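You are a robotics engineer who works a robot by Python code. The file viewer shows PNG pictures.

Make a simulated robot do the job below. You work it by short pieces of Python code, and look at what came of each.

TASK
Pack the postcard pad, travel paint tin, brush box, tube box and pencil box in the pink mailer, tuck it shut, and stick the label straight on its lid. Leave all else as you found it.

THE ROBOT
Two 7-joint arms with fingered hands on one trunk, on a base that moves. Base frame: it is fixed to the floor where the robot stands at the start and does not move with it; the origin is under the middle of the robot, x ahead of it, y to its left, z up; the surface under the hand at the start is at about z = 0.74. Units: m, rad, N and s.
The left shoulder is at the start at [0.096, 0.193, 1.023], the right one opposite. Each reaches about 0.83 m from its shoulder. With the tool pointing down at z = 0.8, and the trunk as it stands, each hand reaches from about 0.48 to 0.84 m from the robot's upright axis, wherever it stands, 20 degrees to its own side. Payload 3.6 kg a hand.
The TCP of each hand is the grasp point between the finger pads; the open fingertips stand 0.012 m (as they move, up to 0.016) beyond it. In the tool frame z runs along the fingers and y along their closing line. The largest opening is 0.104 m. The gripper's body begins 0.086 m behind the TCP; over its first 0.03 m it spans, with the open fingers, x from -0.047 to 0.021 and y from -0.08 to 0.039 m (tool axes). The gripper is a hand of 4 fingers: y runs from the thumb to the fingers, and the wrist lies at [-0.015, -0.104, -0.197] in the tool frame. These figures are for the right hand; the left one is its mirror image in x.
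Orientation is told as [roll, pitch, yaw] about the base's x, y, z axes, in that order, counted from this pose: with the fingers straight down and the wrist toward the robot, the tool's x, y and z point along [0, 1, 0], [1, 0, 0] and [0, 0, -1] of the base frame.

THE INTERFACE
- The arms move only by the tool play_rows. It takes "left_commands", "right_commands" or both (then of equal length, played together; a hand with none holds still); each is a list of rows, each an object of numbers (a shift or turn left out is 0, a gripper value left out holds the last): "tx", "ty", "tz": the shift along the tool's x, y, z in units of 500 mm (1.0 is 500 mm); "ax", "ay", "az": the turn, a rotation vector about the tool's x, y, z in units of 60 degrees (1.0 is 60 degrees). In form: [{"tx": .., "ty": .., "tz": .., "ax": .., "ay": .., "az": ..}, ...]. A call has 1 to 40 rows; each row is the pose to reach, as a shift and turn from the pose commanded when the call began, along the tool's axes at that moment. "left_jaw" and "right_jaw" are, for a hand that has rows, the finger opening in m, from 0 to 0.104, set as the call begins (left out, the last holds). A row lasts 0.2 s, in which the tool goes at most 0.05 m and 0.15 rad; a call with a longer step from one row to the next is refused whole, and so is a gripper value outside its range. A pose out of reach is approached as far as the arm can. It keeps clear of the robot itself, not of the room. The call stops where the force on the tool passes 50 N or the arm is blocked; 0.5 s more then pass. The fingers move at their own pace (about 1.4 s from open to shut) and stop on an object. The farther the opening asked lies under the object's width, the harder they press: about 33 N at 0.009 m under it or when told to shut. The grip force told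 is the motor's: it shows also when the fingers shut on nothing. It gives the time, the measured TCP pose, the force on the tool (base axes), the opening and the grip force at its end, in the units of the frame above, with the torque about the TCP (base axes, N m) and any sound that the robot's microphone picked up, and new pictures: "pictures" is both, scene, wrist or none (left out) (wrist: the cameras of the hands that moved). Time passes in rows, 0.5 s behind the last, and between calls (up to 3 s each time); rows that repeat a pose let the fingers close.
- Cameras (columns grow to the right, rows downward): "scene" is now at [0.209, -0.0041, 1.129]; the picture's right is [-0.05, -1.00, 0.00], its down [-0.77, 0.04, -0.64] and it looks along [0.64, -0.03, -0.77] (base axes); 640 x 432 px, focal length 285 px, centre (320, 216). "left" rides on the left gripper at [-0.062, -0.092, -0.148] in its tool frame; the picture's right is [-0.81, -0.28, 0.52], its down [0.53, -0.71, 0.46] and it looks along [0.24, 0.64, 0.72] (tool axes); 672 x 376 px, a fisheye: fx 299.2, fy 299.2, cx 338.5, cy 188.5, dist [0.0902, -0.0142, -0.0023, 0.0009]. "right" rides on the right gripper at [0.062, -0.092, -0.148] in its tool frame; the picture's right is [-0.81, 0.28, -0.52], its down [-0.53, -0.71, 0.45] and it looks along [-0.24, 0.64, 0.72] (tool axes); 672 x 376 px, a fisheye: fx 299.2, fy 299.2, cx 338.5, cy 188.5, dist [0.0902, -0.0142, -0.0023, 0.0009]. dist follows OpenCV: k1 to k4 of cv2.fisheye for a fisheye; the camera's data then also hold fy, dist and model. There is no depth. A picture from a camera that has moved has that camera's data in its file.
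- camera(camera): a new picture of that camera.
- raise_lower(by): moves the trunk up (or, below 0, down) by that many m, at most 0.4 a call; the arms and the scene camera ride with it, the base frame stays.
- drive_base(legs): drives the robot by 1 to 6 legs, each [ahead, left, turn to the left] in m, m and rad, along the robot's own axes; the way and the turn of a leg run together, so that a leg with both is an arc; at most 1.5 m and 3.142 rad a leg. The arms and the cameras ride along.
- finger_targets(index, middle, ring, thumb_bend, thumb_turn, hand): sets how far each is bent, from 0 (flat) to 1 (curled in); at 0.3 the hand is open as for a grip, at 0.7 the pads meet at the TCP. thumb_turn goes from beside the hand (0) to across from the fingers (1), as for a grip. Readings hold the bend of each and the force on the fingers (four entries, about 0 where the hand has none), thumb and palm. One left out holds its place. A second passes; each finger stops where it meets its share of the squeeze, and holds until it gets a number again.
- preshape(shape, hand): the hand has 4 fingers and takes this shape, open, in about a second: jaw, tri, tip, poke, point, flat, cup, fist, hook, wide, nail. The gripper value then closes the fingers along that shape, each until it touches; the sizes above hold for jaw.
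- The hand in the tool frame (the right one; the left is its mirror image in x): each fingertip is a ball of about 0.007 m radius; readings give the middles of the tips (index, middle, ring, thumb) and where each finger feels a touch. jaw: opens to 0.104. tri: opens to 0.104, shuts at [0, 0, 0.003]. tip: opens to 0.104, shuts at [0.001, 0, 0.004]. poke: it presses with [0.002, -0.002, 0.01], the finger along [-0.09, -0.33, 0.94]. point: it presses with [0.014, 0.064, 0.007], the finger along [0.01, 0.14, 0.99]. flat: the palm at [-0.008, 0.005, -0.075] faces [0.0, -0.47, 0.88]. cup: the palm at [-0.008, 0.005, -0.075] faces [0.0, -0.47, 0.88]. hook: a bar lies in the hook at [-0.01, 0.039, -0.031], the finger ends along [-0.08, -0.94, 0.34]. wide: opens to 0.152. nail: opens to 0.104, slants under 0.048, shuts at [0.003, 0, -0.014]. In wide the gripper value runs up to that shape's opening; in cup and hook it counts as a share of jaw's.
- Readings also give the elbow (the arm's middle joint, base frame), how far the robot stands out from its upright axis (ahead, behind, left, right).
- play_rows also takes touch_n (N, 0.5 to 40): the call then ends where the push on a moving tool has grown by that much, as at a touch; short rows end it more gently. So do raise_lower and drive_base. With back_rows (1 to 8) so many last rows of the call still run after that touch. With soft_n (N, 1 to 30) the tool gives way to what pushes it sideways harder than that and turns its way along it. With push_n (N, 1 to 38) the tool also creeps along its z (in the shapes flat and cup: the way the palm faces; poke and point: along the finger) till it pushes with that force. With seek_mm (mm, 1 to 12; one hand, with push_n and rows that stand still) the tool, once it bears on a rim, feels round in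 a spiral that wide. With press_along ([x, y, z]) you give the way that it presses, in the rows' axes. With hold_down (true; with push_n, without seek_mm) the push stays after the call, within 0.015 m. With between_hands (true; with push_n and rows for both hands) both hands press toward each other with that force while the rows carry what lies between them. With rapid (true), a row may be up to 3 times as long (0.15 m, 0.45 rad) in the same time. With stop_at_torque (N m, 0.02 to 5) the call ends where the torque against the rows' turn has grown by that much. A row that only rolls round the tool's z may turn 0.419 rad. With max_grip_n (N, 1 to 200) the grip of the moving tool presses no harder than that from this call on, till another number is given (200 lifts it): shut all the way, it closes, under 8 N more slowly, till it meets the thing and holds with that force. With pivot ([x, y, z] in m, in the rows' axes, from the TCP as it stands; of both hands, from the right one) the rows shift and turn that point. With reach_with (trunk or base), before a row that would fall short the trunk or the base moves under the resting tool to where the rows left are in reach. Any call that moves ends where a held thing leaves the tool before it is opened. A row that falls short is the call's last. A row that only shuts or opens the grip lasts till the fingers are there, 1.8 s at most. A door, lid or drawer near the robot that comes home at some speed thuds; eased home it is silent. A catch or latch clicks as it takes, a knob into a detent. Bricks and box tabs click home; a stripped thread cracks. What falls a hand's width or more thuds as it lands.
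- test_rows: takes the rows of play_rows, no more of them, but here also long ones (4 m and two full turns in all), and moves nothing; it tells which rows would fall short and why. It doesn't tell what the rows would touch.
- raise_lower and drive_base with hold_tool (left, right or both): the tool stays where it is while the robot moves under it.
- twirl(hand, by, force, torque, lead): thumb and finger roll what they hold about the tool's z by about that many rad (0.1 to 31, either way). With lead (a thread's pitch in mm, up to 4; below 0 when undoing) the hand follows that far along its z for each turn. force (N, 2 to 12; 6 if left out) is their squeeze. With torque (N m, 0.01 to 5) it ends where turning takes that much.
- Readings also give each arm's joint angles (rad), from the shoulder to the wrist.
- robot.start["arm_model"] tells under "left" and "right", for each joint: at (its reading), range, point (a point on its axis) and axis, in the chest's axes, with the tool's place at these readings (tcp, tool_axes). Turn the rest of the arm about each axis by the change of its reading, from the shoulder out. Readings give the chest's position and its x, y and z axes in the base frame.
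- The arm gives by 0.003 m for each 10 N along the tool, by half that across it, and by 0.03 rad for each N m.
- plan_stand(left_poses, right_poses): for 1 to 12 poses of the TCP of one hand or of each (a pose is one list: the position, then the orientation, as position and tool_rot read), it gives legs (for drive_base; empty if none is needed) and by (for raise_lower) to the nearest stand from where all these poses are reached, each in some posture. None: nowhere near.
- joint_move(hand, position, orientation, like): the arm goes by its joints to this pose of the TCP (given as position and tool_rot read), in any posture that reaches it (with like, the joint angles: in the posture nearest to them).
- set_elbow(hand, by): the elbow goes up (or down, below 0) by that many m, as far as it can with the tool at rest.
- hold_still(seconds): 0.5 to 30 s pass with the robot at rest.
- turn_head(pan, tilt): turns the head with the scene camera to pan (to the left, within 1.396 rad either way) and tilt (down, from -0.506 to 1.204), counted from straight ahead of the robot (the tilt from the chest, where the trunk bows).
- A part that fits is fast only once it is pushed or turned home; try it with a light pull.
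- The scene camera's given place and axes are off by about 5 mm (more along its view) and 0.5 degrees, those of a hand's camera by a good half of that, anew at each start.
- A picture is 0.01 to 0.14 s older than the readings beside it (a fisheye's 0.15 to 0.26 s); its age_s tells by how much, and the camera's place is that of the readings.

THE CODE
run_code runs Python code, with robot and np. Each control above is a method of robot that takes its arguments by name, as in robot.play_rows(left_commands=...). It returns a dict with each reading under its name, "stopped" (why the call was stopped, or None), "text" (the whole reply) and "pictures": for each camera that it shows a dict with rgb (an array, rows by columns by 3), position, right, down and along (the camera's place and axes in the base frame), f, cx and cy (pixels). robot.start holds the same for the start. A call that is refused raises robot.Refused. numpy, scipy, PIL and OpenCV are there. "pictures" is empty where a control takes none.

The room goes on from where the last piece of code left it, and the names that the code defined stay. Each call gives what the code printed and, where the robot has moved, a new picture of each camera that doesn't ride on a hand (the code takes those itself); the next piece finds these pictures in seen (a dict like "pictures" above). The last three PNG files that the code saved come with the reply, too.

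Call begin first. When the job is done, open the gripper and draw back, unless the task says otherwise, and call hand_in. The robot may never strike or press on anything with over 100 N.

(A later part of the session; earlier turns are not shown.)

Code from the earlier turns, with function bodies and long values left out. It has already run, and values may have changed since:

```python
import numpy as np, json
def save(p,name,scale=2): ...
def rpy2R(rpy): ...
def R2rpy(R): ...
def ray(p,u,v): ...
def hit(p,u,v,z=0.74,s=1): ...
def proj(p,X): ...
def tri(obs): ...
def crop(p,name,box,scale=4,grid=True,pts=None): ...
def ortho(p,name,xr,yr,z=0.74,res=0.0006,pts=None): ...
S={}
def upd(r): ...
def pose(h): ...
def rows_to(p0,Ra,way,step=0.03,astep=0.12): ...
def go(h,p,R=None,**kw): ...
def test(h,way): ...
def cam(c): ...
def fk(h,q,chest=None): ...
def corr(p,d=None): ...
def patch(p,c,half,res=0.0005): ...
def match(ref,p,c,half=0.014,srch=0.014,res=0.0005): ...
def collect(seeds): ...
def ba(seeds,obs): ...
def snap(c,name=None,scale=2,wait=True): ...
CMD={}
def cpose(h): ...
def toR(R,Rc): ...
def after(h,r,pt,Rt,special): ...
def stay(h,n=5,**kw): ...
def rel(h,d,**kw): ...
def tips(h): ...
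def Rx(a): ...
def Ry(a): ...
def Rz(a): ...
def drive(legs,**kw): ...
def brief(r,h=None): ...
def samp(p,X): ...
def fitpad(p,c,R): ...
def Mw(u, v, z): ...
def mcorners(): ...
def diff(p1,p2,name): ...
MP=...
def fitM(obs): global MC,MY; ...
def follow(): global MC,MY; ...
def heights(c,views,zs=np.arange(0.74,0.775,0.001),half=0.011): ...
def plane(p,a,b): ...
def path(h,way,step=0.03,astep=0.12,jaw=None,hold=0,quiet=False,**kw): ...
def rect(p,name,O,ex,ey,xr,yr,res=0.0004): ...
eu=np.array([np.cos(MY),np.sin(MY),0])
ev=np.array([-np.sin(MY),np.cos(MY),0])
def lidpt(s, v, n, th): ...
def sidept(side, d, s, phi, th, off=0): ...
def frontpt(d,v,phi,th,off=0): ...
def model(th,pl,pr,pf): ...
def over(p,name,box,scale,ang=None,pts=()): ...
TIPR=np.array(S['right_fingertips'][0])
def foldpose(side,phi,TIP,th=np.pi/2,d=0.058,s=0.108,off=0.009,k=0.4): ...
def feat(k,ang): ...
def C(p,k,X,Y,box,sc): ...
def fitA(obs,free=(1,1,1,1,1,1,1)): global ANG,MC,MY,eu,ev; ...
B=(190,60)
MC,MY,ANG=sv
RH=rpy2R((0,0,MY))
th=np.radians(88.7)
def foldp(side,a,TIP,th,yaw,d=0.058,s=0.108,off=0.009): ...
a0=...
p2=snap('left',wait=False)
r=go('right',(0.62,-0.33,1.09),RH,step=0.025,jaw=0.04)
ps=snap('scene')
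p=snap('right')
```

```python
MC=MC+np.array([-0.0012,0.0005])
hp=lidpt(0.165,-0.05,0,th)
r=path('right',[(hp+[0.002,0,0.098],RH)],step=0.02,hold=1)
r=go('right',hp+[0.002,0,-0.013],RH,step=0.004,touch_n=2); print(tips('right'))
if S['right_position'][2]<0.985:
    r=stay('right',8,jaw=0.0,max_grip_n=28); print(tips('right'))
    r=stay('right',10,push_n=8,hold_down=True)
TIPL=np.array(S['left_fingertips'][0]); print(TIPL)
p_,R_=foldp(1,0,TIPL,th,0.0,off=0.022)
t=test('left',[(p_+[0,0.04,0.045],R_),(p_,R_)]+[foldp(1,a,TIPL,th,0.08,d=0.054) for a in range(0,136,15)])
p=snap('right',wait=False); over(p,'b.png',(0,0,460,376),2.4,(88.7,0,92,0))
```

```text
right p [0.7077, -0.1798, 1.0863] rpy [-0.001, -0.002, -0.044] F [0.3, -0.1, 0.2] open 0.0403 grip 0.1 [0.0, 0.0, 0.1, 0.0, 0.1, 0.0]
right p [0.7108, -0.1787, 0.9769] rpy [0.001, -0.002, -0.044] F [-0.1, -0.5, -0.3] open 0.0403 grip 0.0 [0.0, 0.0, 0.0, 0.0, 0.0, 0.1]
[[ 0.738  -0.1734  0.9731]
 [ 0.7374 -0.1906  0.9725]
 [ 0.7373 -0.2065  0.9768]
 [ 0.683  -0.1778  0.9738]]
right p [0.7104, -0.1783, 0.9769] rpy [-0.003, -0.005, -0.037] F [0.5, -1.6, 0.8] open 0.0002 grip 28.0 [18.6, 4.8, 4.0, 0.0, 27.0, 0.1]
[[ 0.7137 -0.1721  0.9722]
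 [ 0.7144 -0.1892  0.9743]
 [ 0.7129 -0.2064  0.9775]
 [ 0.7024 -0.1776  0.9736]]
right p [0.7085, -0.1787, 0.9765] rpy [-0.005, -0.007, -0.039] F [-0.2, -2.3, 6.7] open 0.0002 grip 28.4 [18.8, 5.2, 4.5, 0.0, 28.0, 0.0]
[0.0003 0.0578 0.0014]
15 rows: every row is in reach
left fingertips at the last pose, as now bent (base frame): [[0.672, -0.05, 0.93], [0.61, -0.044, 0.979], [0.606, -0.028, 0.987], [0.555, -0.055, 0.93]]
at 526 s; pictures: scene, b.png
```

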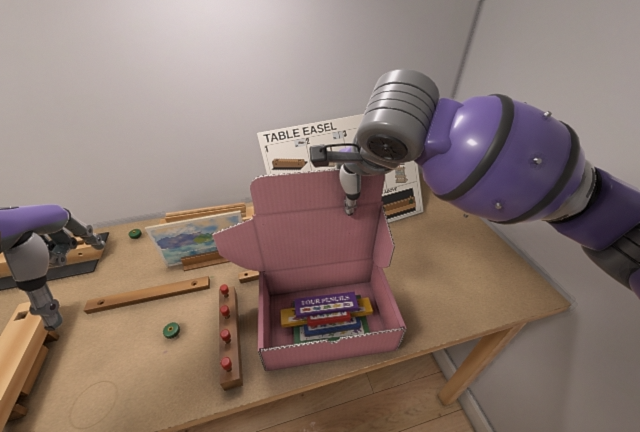

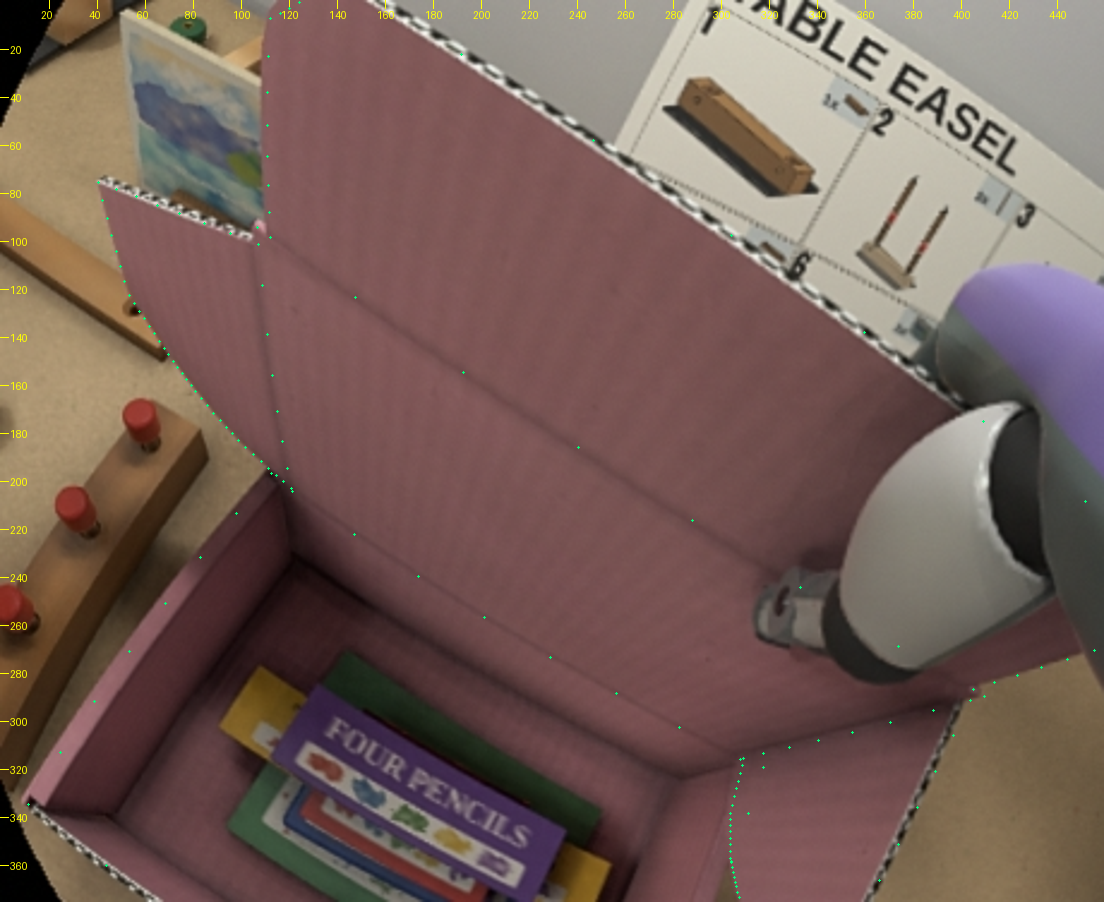

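```python
MC=MC+np.array([-0.001,0.002])
p_,R_=foldp(1,0,TIPL,th,0.0,off=0.024)
r=path('left',[(p_+[0,0.04,0.05],R_),(p_+[0,0,0.05],R_)],step=0.02,quiet=True)
r=path('left',[(p_,R_)],step=0.006,touch_n=3); print(tips('left')[0])
if not r['stopped']:
    r=path('left',[foldp(1,a,TIPL,th,0.08*min(1,a/20),d=0.056) for a in range(0,61,5)],step=0.005,hold=2); print(S['right_force'])
    r=path('left',[foldp(1,a,TIPL,th,0.08,d=0.053) for a in list(range(65,131,5))+[133]],step=0.006,hold=3); print(tips('left')[0],S['left_fingertips'][0])
    p=snap('right',wait=False); over(p,'b.png',(0,0,460,376),2.4,(88.7,133,92,0))
    r=path('left',[foldp(1,a,TIPL,th,0.08,d=0.053) for a in range(130,65,-5)],step=0.006,hold=2)
    p=snap('right',wait=False); over(p,'c.png',(0,0,460,376),2.4,(88.7,90,92,0))
    ps=snap('scene'); over(ps,'a.png',(190,60,490,380),3.3,(88.7,90,92,0))
```

```text
left p [0.6826, 0.0422, 0.9326] rpy [0.001, 0.005, -0.043] F [0.3, -0.6, -0.6] open 0.0919 grip 0.0 [0.0, 0.0, 0.0, 0.0, 0.0, 0.0]
[0.7404 0.04   0.9309]
left p [0.6151, 0.0208, 0.9314] rpy [-0.006, -0.001, 0.043] F [1.8, 2.9, 1.6] open 0.0908 grip 0.1 [3.2, 0.0, 0.0, 0.1, 0.0, 0.0]
[-2.3, 0.0, 7.5]
left p [0.6101, -0.0469, 0.9313] rpy [-0.005, -0.001, 0.041] F [-0.5, 1.4, -0.5] open 0.0885 grip 0.1 [2.9, 0.0, 0.0, 0.1, 0.0, 0.0]
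[ 0.6575 -0.0468  0.9266] [-0.0018, 0.0474, 0.0048]
left p [0.6111, 0.0079, 0.9308] rpy [-0.003, 0.0, 0.037] F [-0.1, -0.1, -0.2] open 0.0982 grip 0.1 [0.0, 0.0, 0.1, 0.0, 0.0, 0.1]
at 545 s; pictures: scene, b.png, c.png, a.png
```

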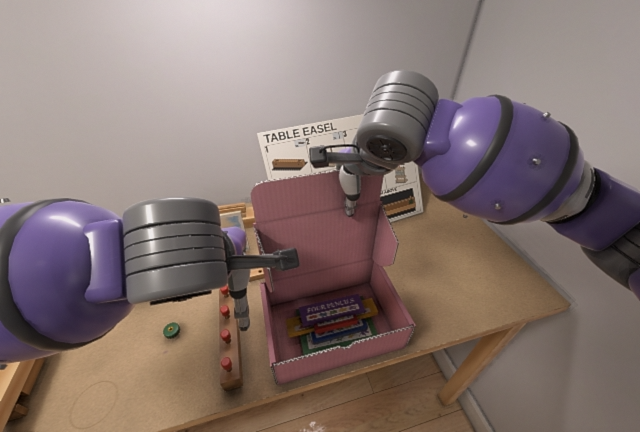

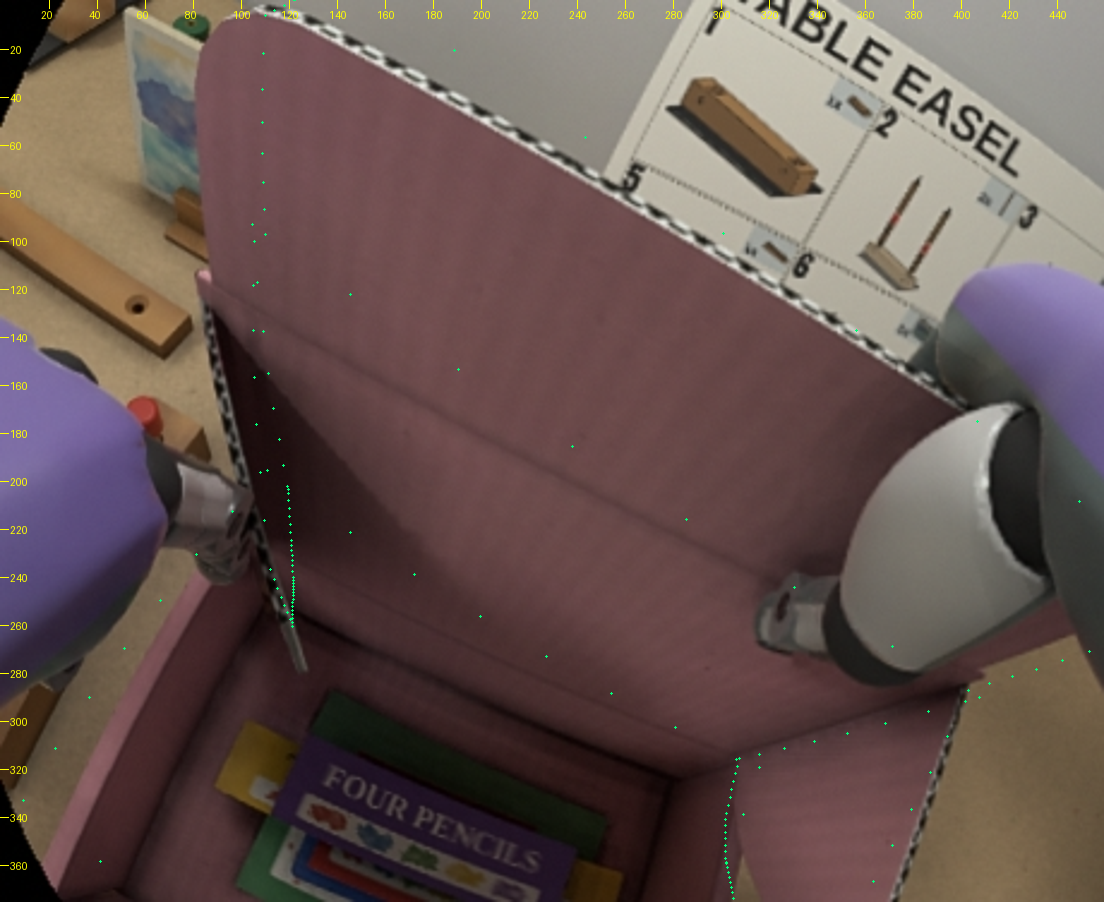

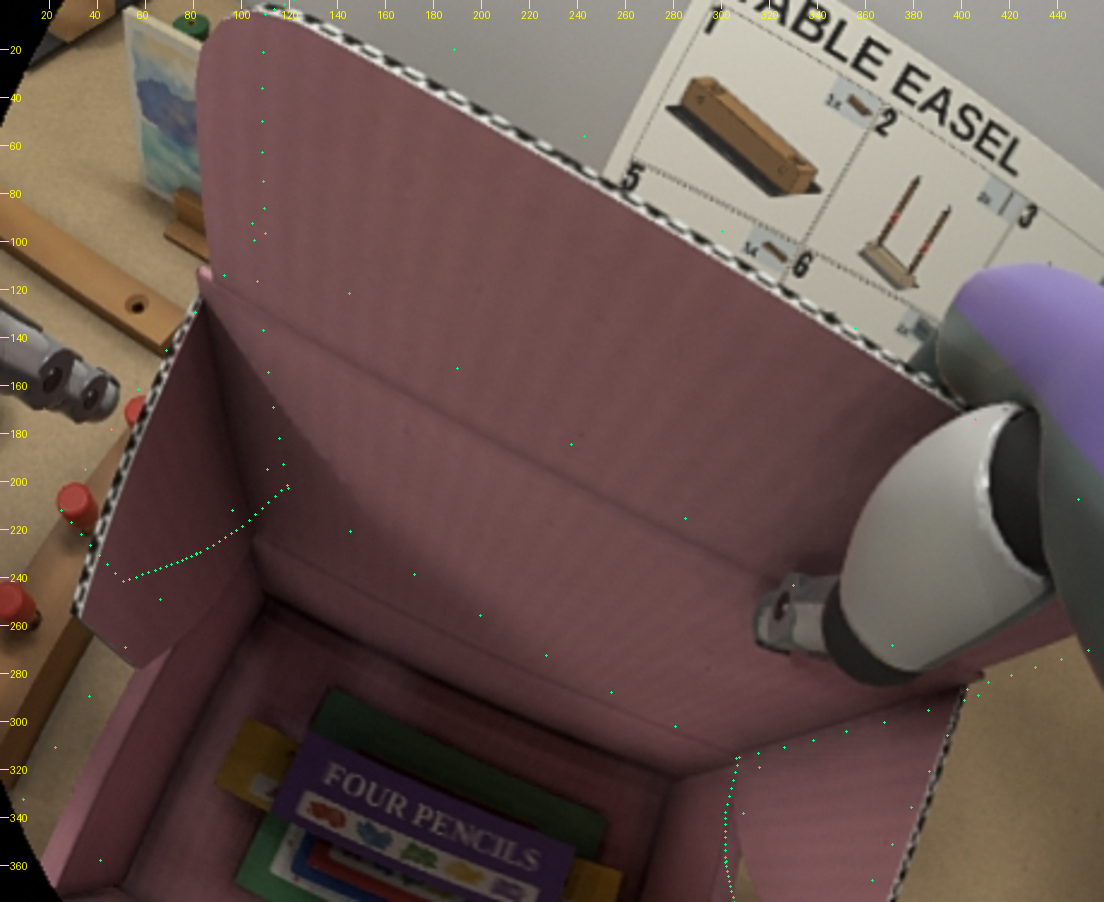

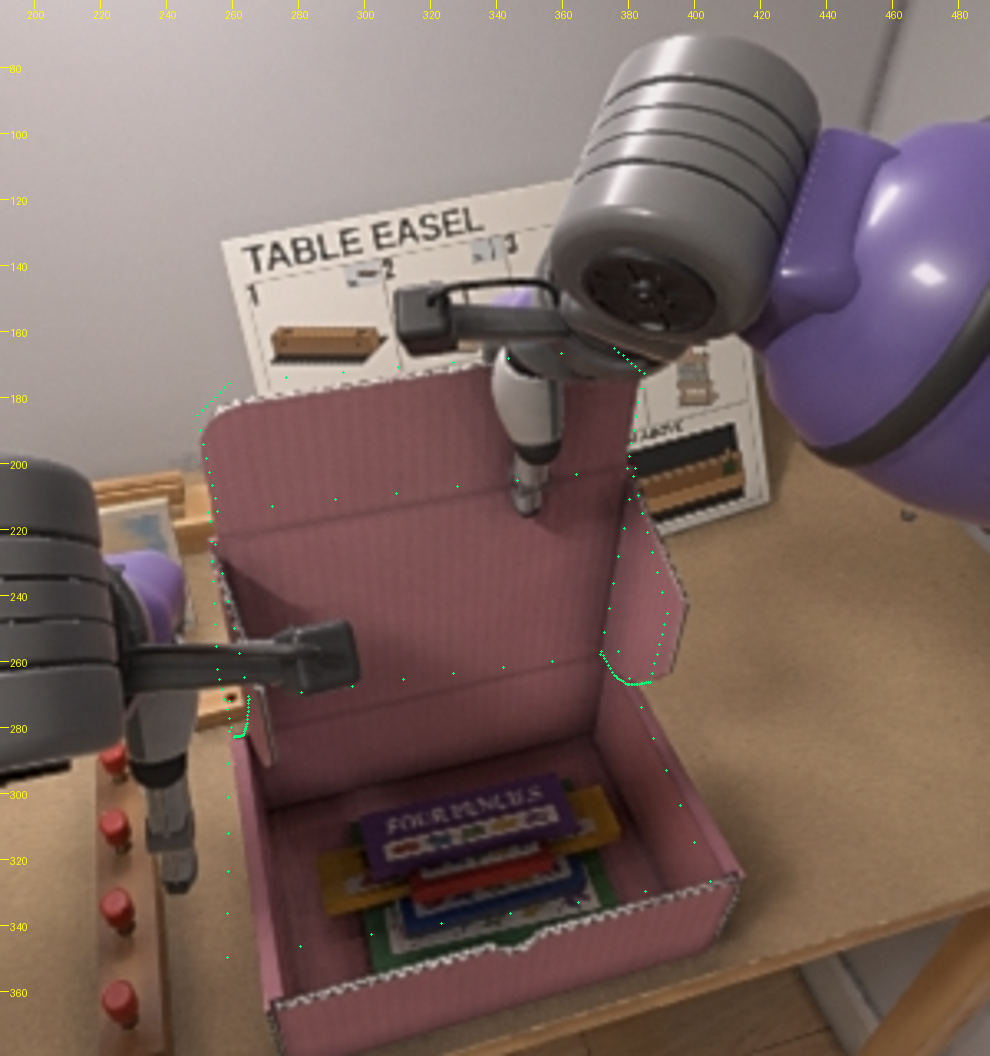

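```python
ANG=np.array([88.7,90,92,0])
fitA([C(ps,k,X,Y,B,3.3) for k,X,Y in [('FLt',270,1008),('FRt',744,875),('BLt',232,738),('Llid',210,540),('Rtop',688,603),('Rlow',672,675),('Llow',270,764)]]+
     [C(p,k,X,Y,(0,0),2.4) for k,X,Y in [('Llid',201,270),('Ltop',75,615),('Llow',138,669),('Rlid',983,675)]])
over(p,'c.png',(0,0,460,376),2.4,ANG); print(np.array(mcorners())[::2])
```

```text
mailer [ 0.6222 -0.1333] 3.7 lid,L,R,F [91.2 99.3 89.   0. ] res [-1.  -1.3 -1.1 -0.4 -0.1 -0.9  0.2 -1.3 -0.2 -1.2 -0.4 -1.1  2.  -1.6  0.3 -0.4 -0.6  0.2 -1.2  1.7 -0.3  0.7]
[[ 0.5514 -0.2622  0.74  ]
 [ 0.5353 -0.0147  0.74  ]
 [ 0.7091 -0.2519  0.74  ]
 [ 0.693  -0.0044  0.74  ]]
at 545 s; pictures: c.png
```

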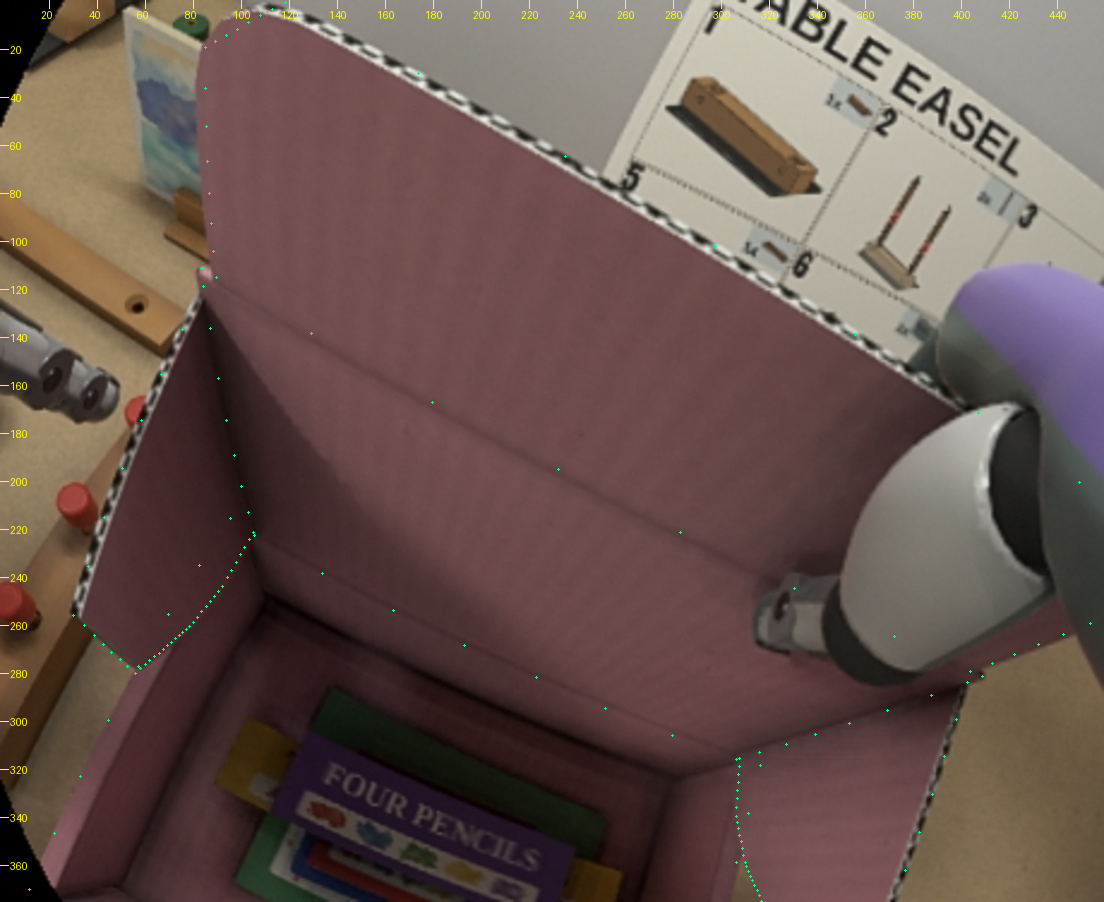

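```python
r=path('left',[((0.62,0.06,0.98),None),((0.62,0.22,1.0),None)],step=0.025,quiet=True)
CMD.pop('right',None)
r=rel('right',(0,0,0.001),hold=1,quiet=True)
r=stay('right',7,jaw=0.04)
r=rel('right',(0,0,0.105),step=0.012,touch_n=4)
RM=rpy2R((0,0,MY))
r=path('right',[((0.62,-0.17,1.085),RM),((0.60,-0.15,0.95),RM),(Mw(-0.0775,0.005,0.86),RM)],step=0.025,hold=1)
p=snap('right'); over(p,'b.png',(60,0,560,376),2.4,ANG); print(S['right_joint angles'],S['stands out'])
```

```text
right p [0.7094, -0.1797, 0.9763] rpy [-0.008, -0.007, -0.035] F [0.3, 0.2, -0.1] open 0.0407 grip 0.0 [0.1, 0.0, 0.0, 0.1, 0.0, 0.1]
right p [0.7088, -0.1803, 1.0776] rpy [-0.005, -0.004, -0.044] F [-0.1, -0.2, -0.3] open 0.0407 grip 0.1 [0.0, 0.0, 0.1, 0.1, 0.0, 0.0]
right p [0.5427, -0.1319, 0.8567] rpy [0.0, 0.006, 0.064] F [-0.8, -0.3, 0.2] open 0.0407 grip 0.0 [0.0, 0.1, 0.1, 0.0, 0.1, 0.0]
[1.496, 0.84, -1.475, 2.51, 0.431, -1.648, 1.503] [0.522, 0.26, 0.559, 0.47]
at 560 s; pictures: scene, b.png
```

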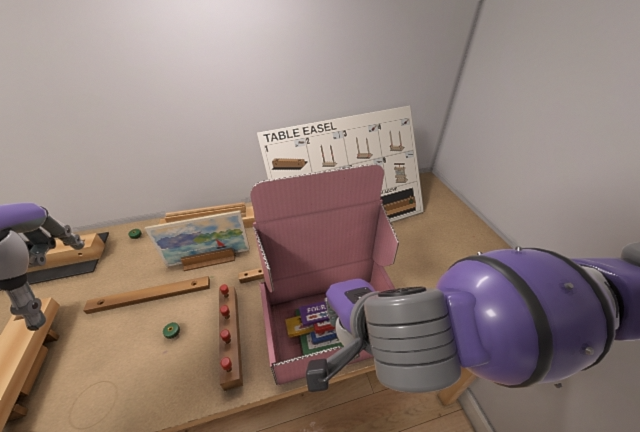

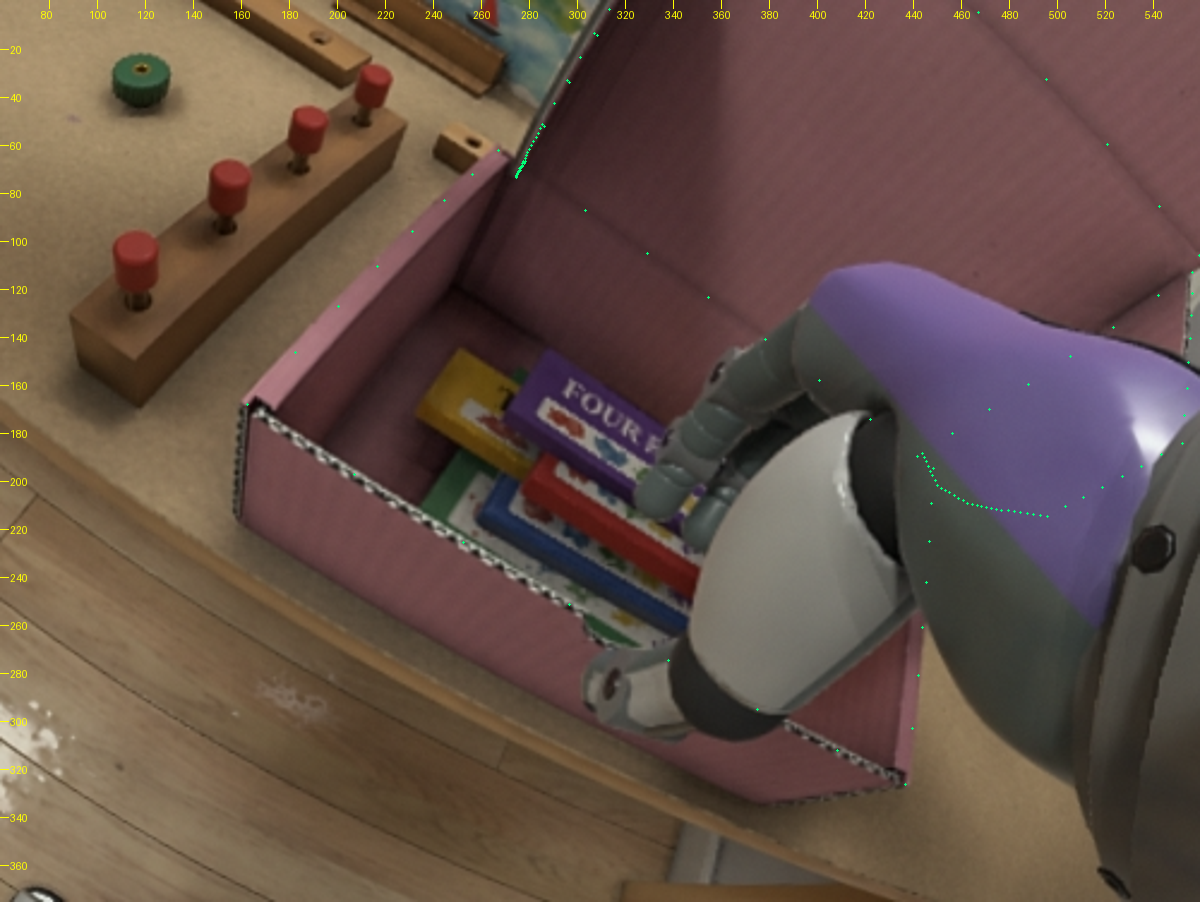

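```python
r=go('right',Mw(-0.076,0.005,0.797),RM,step=0.005,touch_n=3,hold=1)
r=stay('right',8,jaw=0.0,max_grip_n=15)
pG,RG=cpose('right'); MC1=MC.copy(); p1=pose('right')[0]
r=path('right',[(pG+0.04*eu,RG)],step=0.004,touch_n=6,hold=1)
MC=MC1+(pose('right')[0]-p1)[:2]
p=snap('right'); over(p,'b.png',(60,0,560,376),2.4,ANG)
ps=snap('scene'); over(ps,'a.png',(190,60,490,380),3.3,ANG)
```

```text
right p [0.547, -0.1314, 0.7964] rpy [0.0, 0.006, 0.064] F [0.0, -0.1, 0.6] open 0.0407 grip 0.0 [0.0, 0.1, 0.0, 0.1, 0.0, 0.0]
right p [0.5469, -0.1311, 0.7964] rpy [0.001, 0.006, 0.065] F [-1.6, 1.5, 0.4] open 0.0 grip 15.0 [4.8, 4.9, 3.5, 0.0, 13.8, 0.0]
right p [0.5856, -0.1284, 0.796] rpy [0.002, 0.008, 0.063] F [-0.8, -0.1, 0.8] open 0.0 grip 14.9 [7.0, 4.0, 1.6, 0.0, 13.4, 0.1]
at 570 s; pictures: scene, b.png, a.png
```

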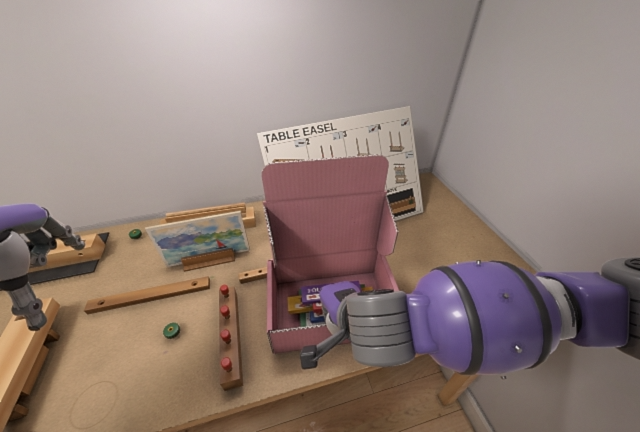

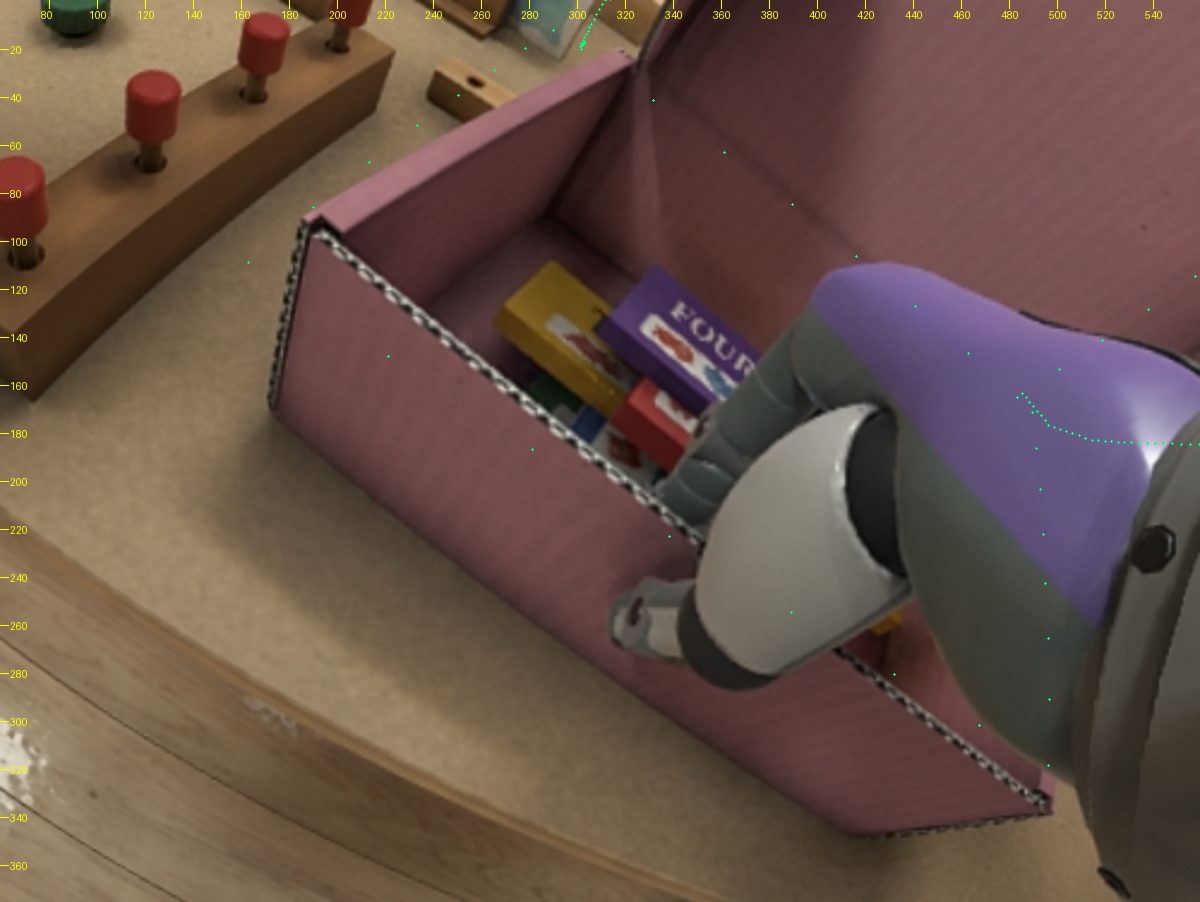

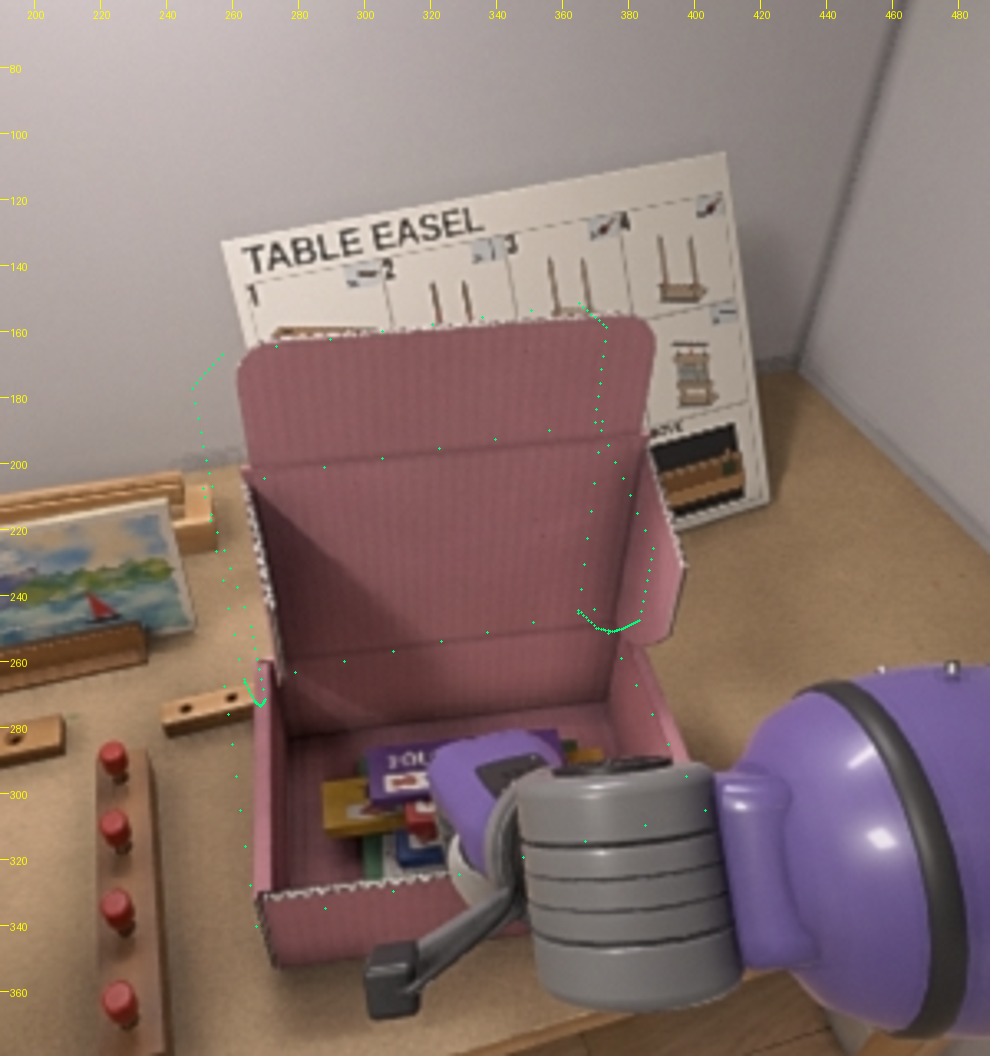

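```python
MP['FLt']=(-0.079,0.124,0.823)
fitA([C(ps,k,X,Y,B,3.3) for k,X,Y in [('FLt',256,896),('FLb',273,967),('BLt',257,661),('Llid',243,467),('Rlid',647,435),('Rtop',686,565),('Rlow',672,637),('Llow',281,685)]]+
     [C(p,k,X,Y,(60,0),2.4) for k,X,Y in [('FLt',302,220),('FLb',271,408),('FRt',1052,812),('FRb',850,836),('BLt',620,49)]])
th=np.radians(ANG[0])
r=stay('left',3,jaw=0.09,quiet=True); r=stay('left',3,jaw=0.104,quiet=True); TIPL=np.array(S['left_fingertips'][0])
RLs=rpy2R((0,0,MY-np.pi/2))@Ry(np.radians(-10)); print(RLs)
def lidpush(a,s=0.208,v=0.06,off=0.009,R=None):
    R=RLs if R is None else R
    return lidpt(s,v,-off,np.radians(a))-R@TIPL,R
p_,R_=lidpush(ANG[0],off=0.025)
way=[((0.66,0.15,1.09),(0,0,-0.8)),(p_+[0,0,0.05],R_),(p_,R_)]
t=test('left',way+[lidpush(a) for a in range(90,-1,-15)])
```

```text
mailer [ 0.6626 -0.141 ] -3.7 lid,L,R,F [89.9 97.1 87.5  0. ] res [-0.5 -0.8  0.  -0.9 -0.2 -0.5 -0.2  0.4  0.3 -0.5  0.5  0.8 -0.4  0.3 -0.3 -1.7  1.2  0.6 -0.9  1.1 -2.5 -0.8  0.2  0.5 -1.   1.1]
[[ 0.9828 -0.0644 -0.1733]
 [-0.0634 -0.9979  0.0112]
 [-0.1736  0.     -0.9848]]
27 rows: left hand would fall short: row 12 (row 12: the arm is stretched; short by 0.005 m and 0.017 rad; another posture of the arm reaches the last pose; with reach_with the robot looks for a place from which the rows are in reach)
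left fingertips at the last pose, as now bent (base frame): [[0.536, -0.073, 0.831], [0.557, -0.016, 0.88], [0.575, -0.015, 0.886], [0.543, 0.041, 0.834]]
at 573 s; pictures: scene
```

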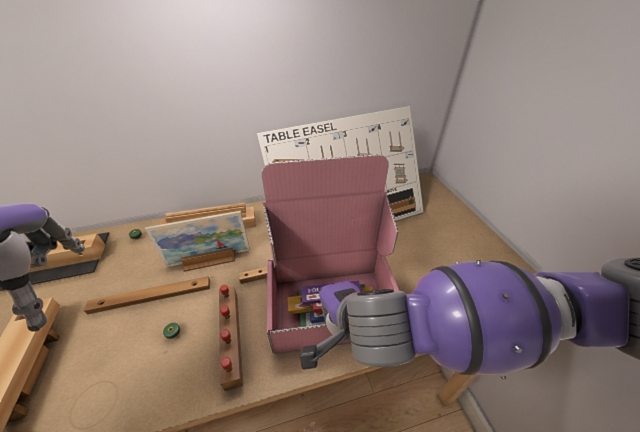

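```python
RLs=rpy2R((0,0,MY-np.radians(75)))
def lidpush(a,s=0.212,v=0.072,off=0.009,R=None):
    R=RLs if R is None else R
    return lidpt(s,v,-off,np.radians(a))-R@TIPL,R
p_,R_=lidpush(ANG[0],off=0.024)
way=[((0.66,0.15,1.09),(0,0,-0.8)),(p_+[0,0,0.05],R_)]
t=test('left',way+[(p_,R_)]+[lidpush(a) for a in range(90,-1,-15)])
if 'every row' in t['text']:
    r=path('left',way,step=0.025,quiet=True)
    r=path('left',[(p_,R_)],step=0.006,touch_n=2.5); print(tips('left')[0])
    r=path('left',[lidpush(a) for a in range(90,64,-3)],step=0.007,hold=2); print(S['right_force'])
    ps=snap('scene'); over(ps,'a.png',(190,60,490,380),3.3,(66,*ANG[1:]))
    p=snap('left'); over(p,'b.png',(250,0,672,376),2.4,(66,*ANG[1:]))
```

```text
25 rows: every row is in reach
left fingertips at the last pose, as now bent (base frame): [[0.532, -0.061, 0.831], [0.53, -0.003, 0.882], [0.545, 0.003, 0.891], [0.51, 0.051, 0.834]]
left p [0.7566, -0.0215, 1.0397] rpy [0.004, -0.001, -1.37] F [0.1, 0.3, 0.1] open 0.0951 grip 0.0 [0.1, 0.0, 0.0, 0.0, 0.1, 0.0]
[ 0.7684 -0.0743  1.0358]
left p [0.6558, -0.0174, 1.0245] rpy [0.004, -0.003, -1.368] F [1.0, -0.4, 0.5] open 0.0986 grip 0.1 [1.3, 0.0, 0.0, 0.0, 0.1, 0.1]
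[0.0, 1.2, -0.2]
at 586 s; pictures: scene, a.png, b.png
```

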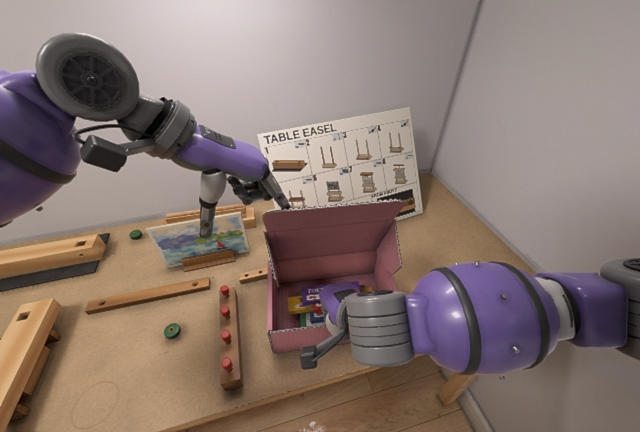

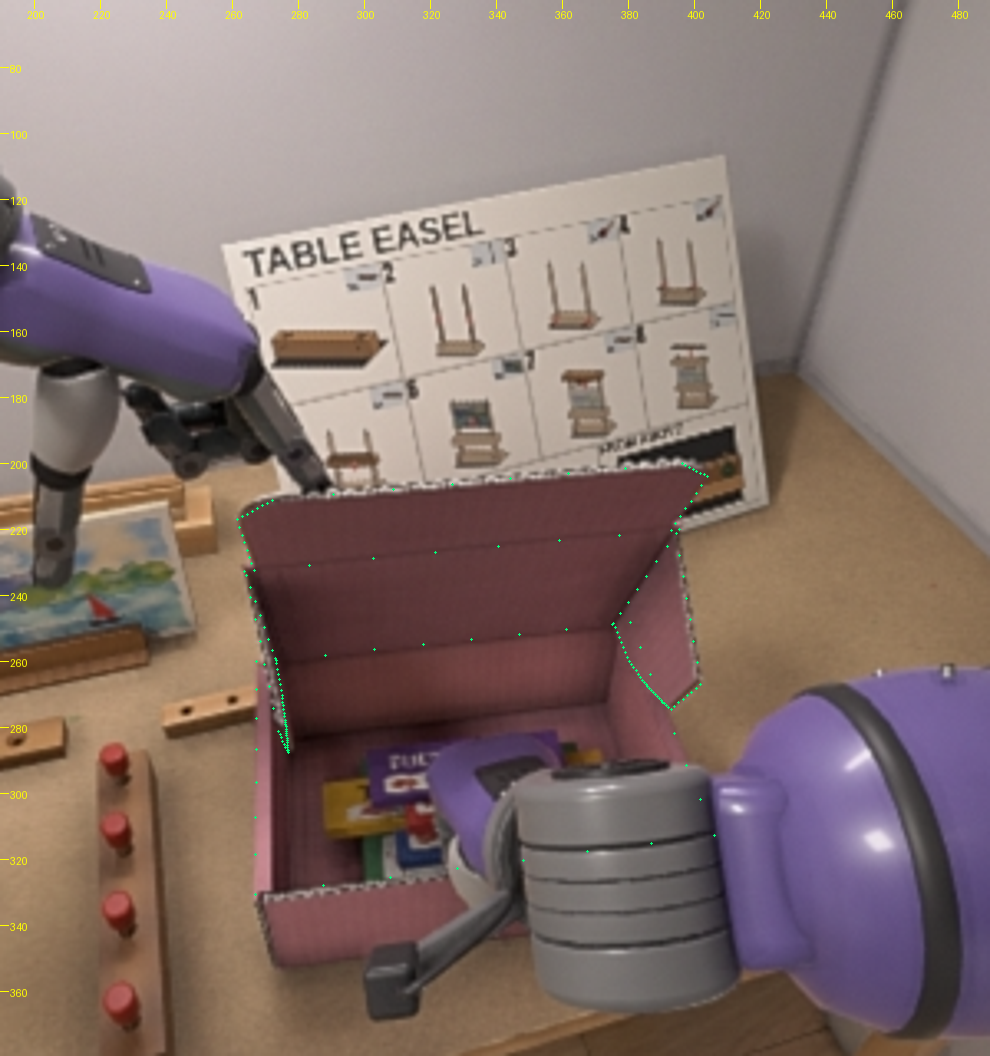

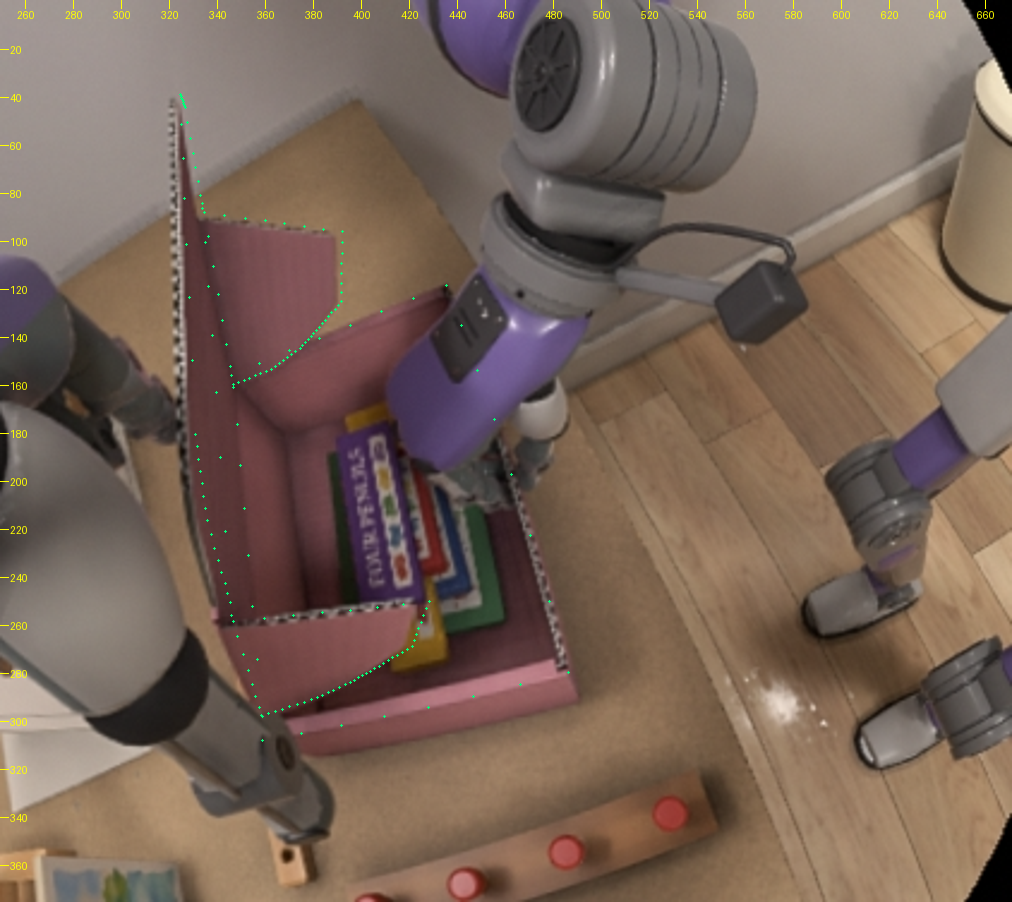

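```python
r=path('left',[lidpush(a) for a in range(64,51,-2)],step=0.007,hold=2); print(S['right_force'])
r=stay('right',6,jaw=0.032,quiet=True)
r=rel('right',(-0.002,0,0.042),step=0.006,touch_n=3)
r=path('right',[((0.555,-0.15,0.845),None),((0.56,-0.34,0.86),(0,0,0.4)),((0.60,-0.36,0.87),(0,0,0.7))],step=0.02,hold=1); print(S['stands out'],S['right_elbow'])
ps=snap('scene'); over(ps,'a.png',(190,60,490,380),3.3,(52,*ANG[1:]))
p=snap('right'); over(p,'b.png',(60,0,460,376),2.6,(52,*ANG[1:]))
```

```text
left p [0.61, -0.0128, 0.9996] rpy [-0.005, 0.002, -1.376] F [0.1, 0.0, 1.0] open 0.0918 grip 0.0 [1.1, 0.0, 0.0, 0.1, 0.0, 0.0]
[0.0, 0.5, -0.8]
right p [0.5832, -0.1302, 0.8369] rpy [0.0, 0.006, 0.062] F [-0.3, 0.8, 0.1] open 0.0302 grip 0.0 [0.0, 0.0, 0.0, 0.0, 0.0, 0.1]
right p [0.5985, -0.3623, 0.8687] rpy [0.001, -0.001, 0.703] F [-0.7, 0.9, 0.3] open 0.0304 grip 0.0 [0.0, 0.1, 1.2, 0.0, 0.0, 0.1]
[0.501, 0.26, 0.449, 0.566] [0.2701, -0.5413, 1.154]
at 599 s; pictures: scene, a.png, b.png
```

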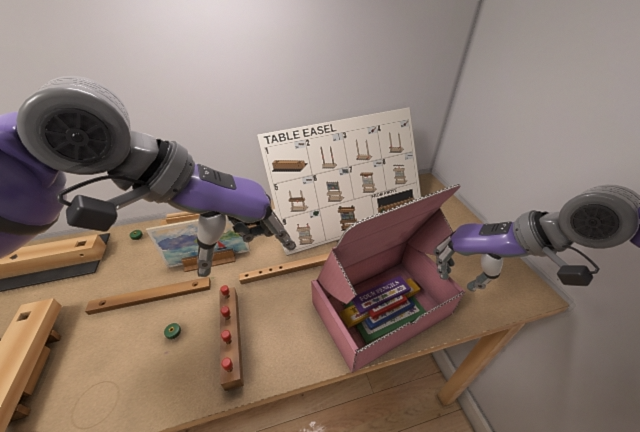

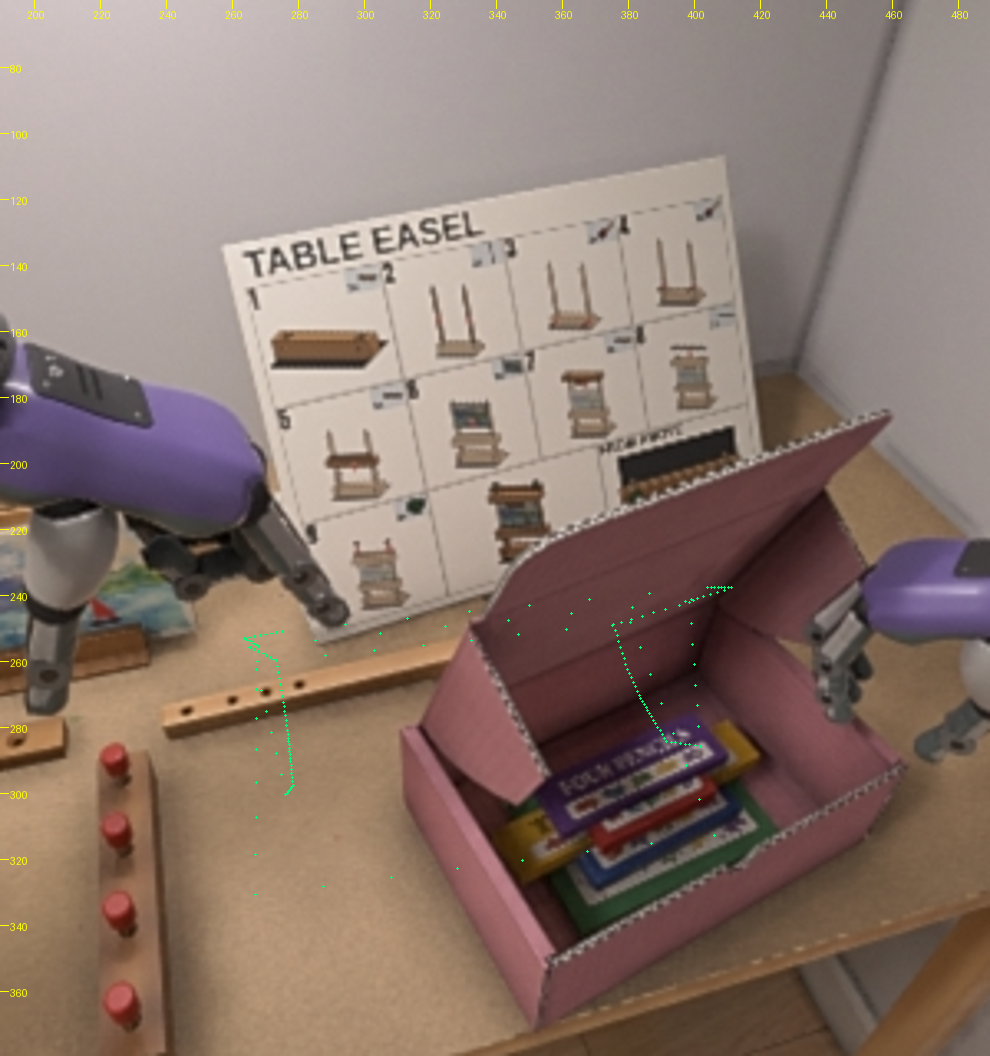

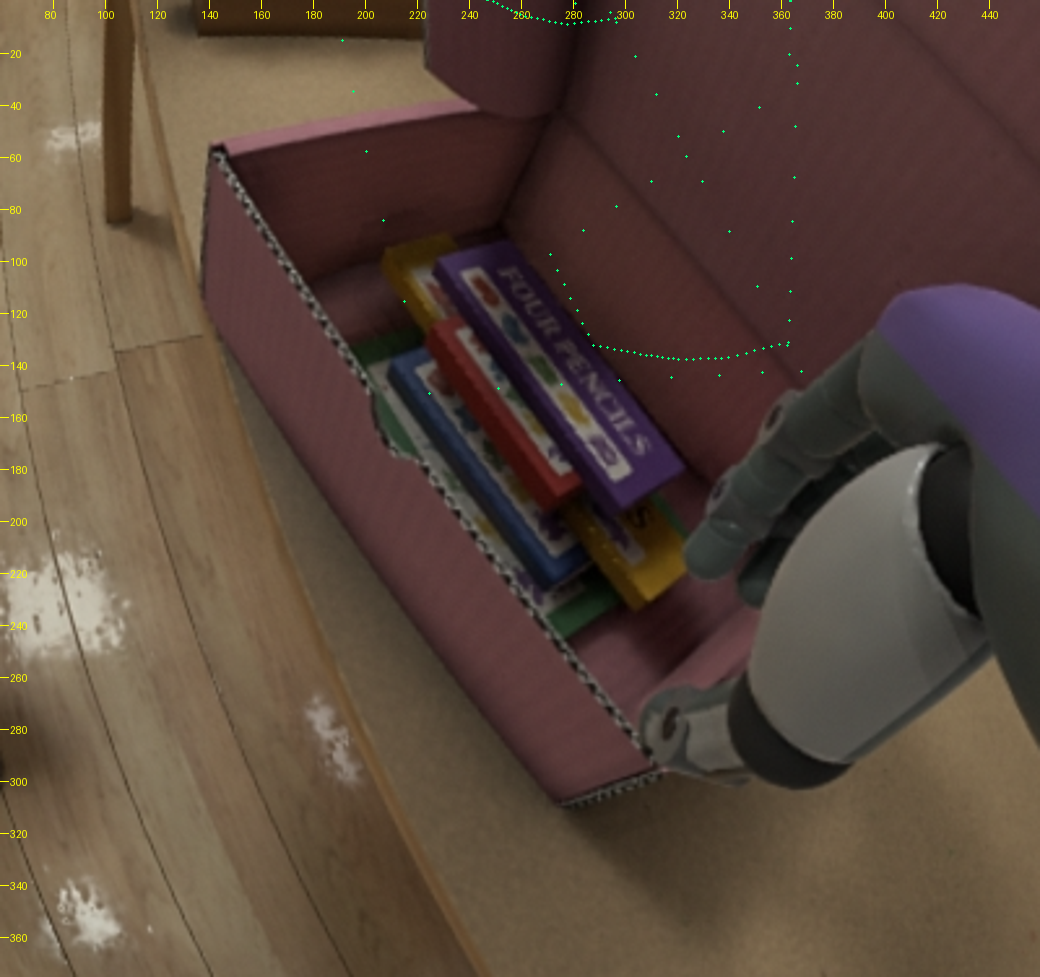

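```python
MC=np.array([0.65,-0.24]); MY=0.3; ANG=np.array([65,97,87,0.])
fitA([C(ps,k,X,Y,B,3.3) for k,X,Y in [('FLt',548,963),('FLb',535,1030),('FRt',906,768),('BLt',402,731),('Llid',472,622),('Rlid',822,488),('Ltop',548,775),('Llow',517,802)]]+
     [C(p,k,X,Y,(60,0),2.6) for k,X,Y in [('FLt',211,148),('FLb',203,300),('FRt',660,772),('FRb',560,806)]],free=(1,1,1,1,1,0,0))
print(np.array(mcorners())[::2]); print(tips('right'),feat('Rtop',ANG))
r=rel('right',-0.05*eu+0.012*ev,step=0.005,hold=1); print(S['right_joint angles'])
ps=snap('scene'); over(ps,'a.png',(250,100,550,400),3.3,ANG)
p=snap('right'); over(p,'b.png',(60,0,560,376),2.2,ANG)
```

```text
mailer [ 0.6382 -0.2455] 16.3 lid,L,R,F [68.4 98.1 87.   0. ] res [-1.4  0.6 -0.8  0.4 -0.7 -1.6 -0.3 -0.6  0.1  0.1  1.8 -2.3 -0.1  0.5  0.6  0.3  0.  -1.8 -1.   0.   1.2  0.  -0.7  1.3]
[[ 0.5972 -0.3867  0.74  ]
 [ 0.5276 -0.1487  0.74  ]
 [ 0.7488 -0.3423  0.74  ]
 [ 0.6792 -0.1043  0.74  ]]
[[ 0.6102 -0.3438  0.8641]
 [ 0.6222 -0.3559  0.8641]
 [ 0.6337 -0.3674  0.8687]
 [ 0.5792 -0.3781  0.8646]] [ 0.6359 -0.3664  0.9102]
right p [0.5487, -0.3625, 0.8697] rpy [0.002, 0.0, 0.7] F [-0.4, 0.5, 0.4] open 0.0303 grip 0.0 [0.0, 0.0, 0.1, 0.0, 0.0, 0.0]
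[1.44, 1.705, -1.332, 2.159, 1.648, -0.579, -0.361]
at 605 s; pictures: scene, a.png, b.png
```

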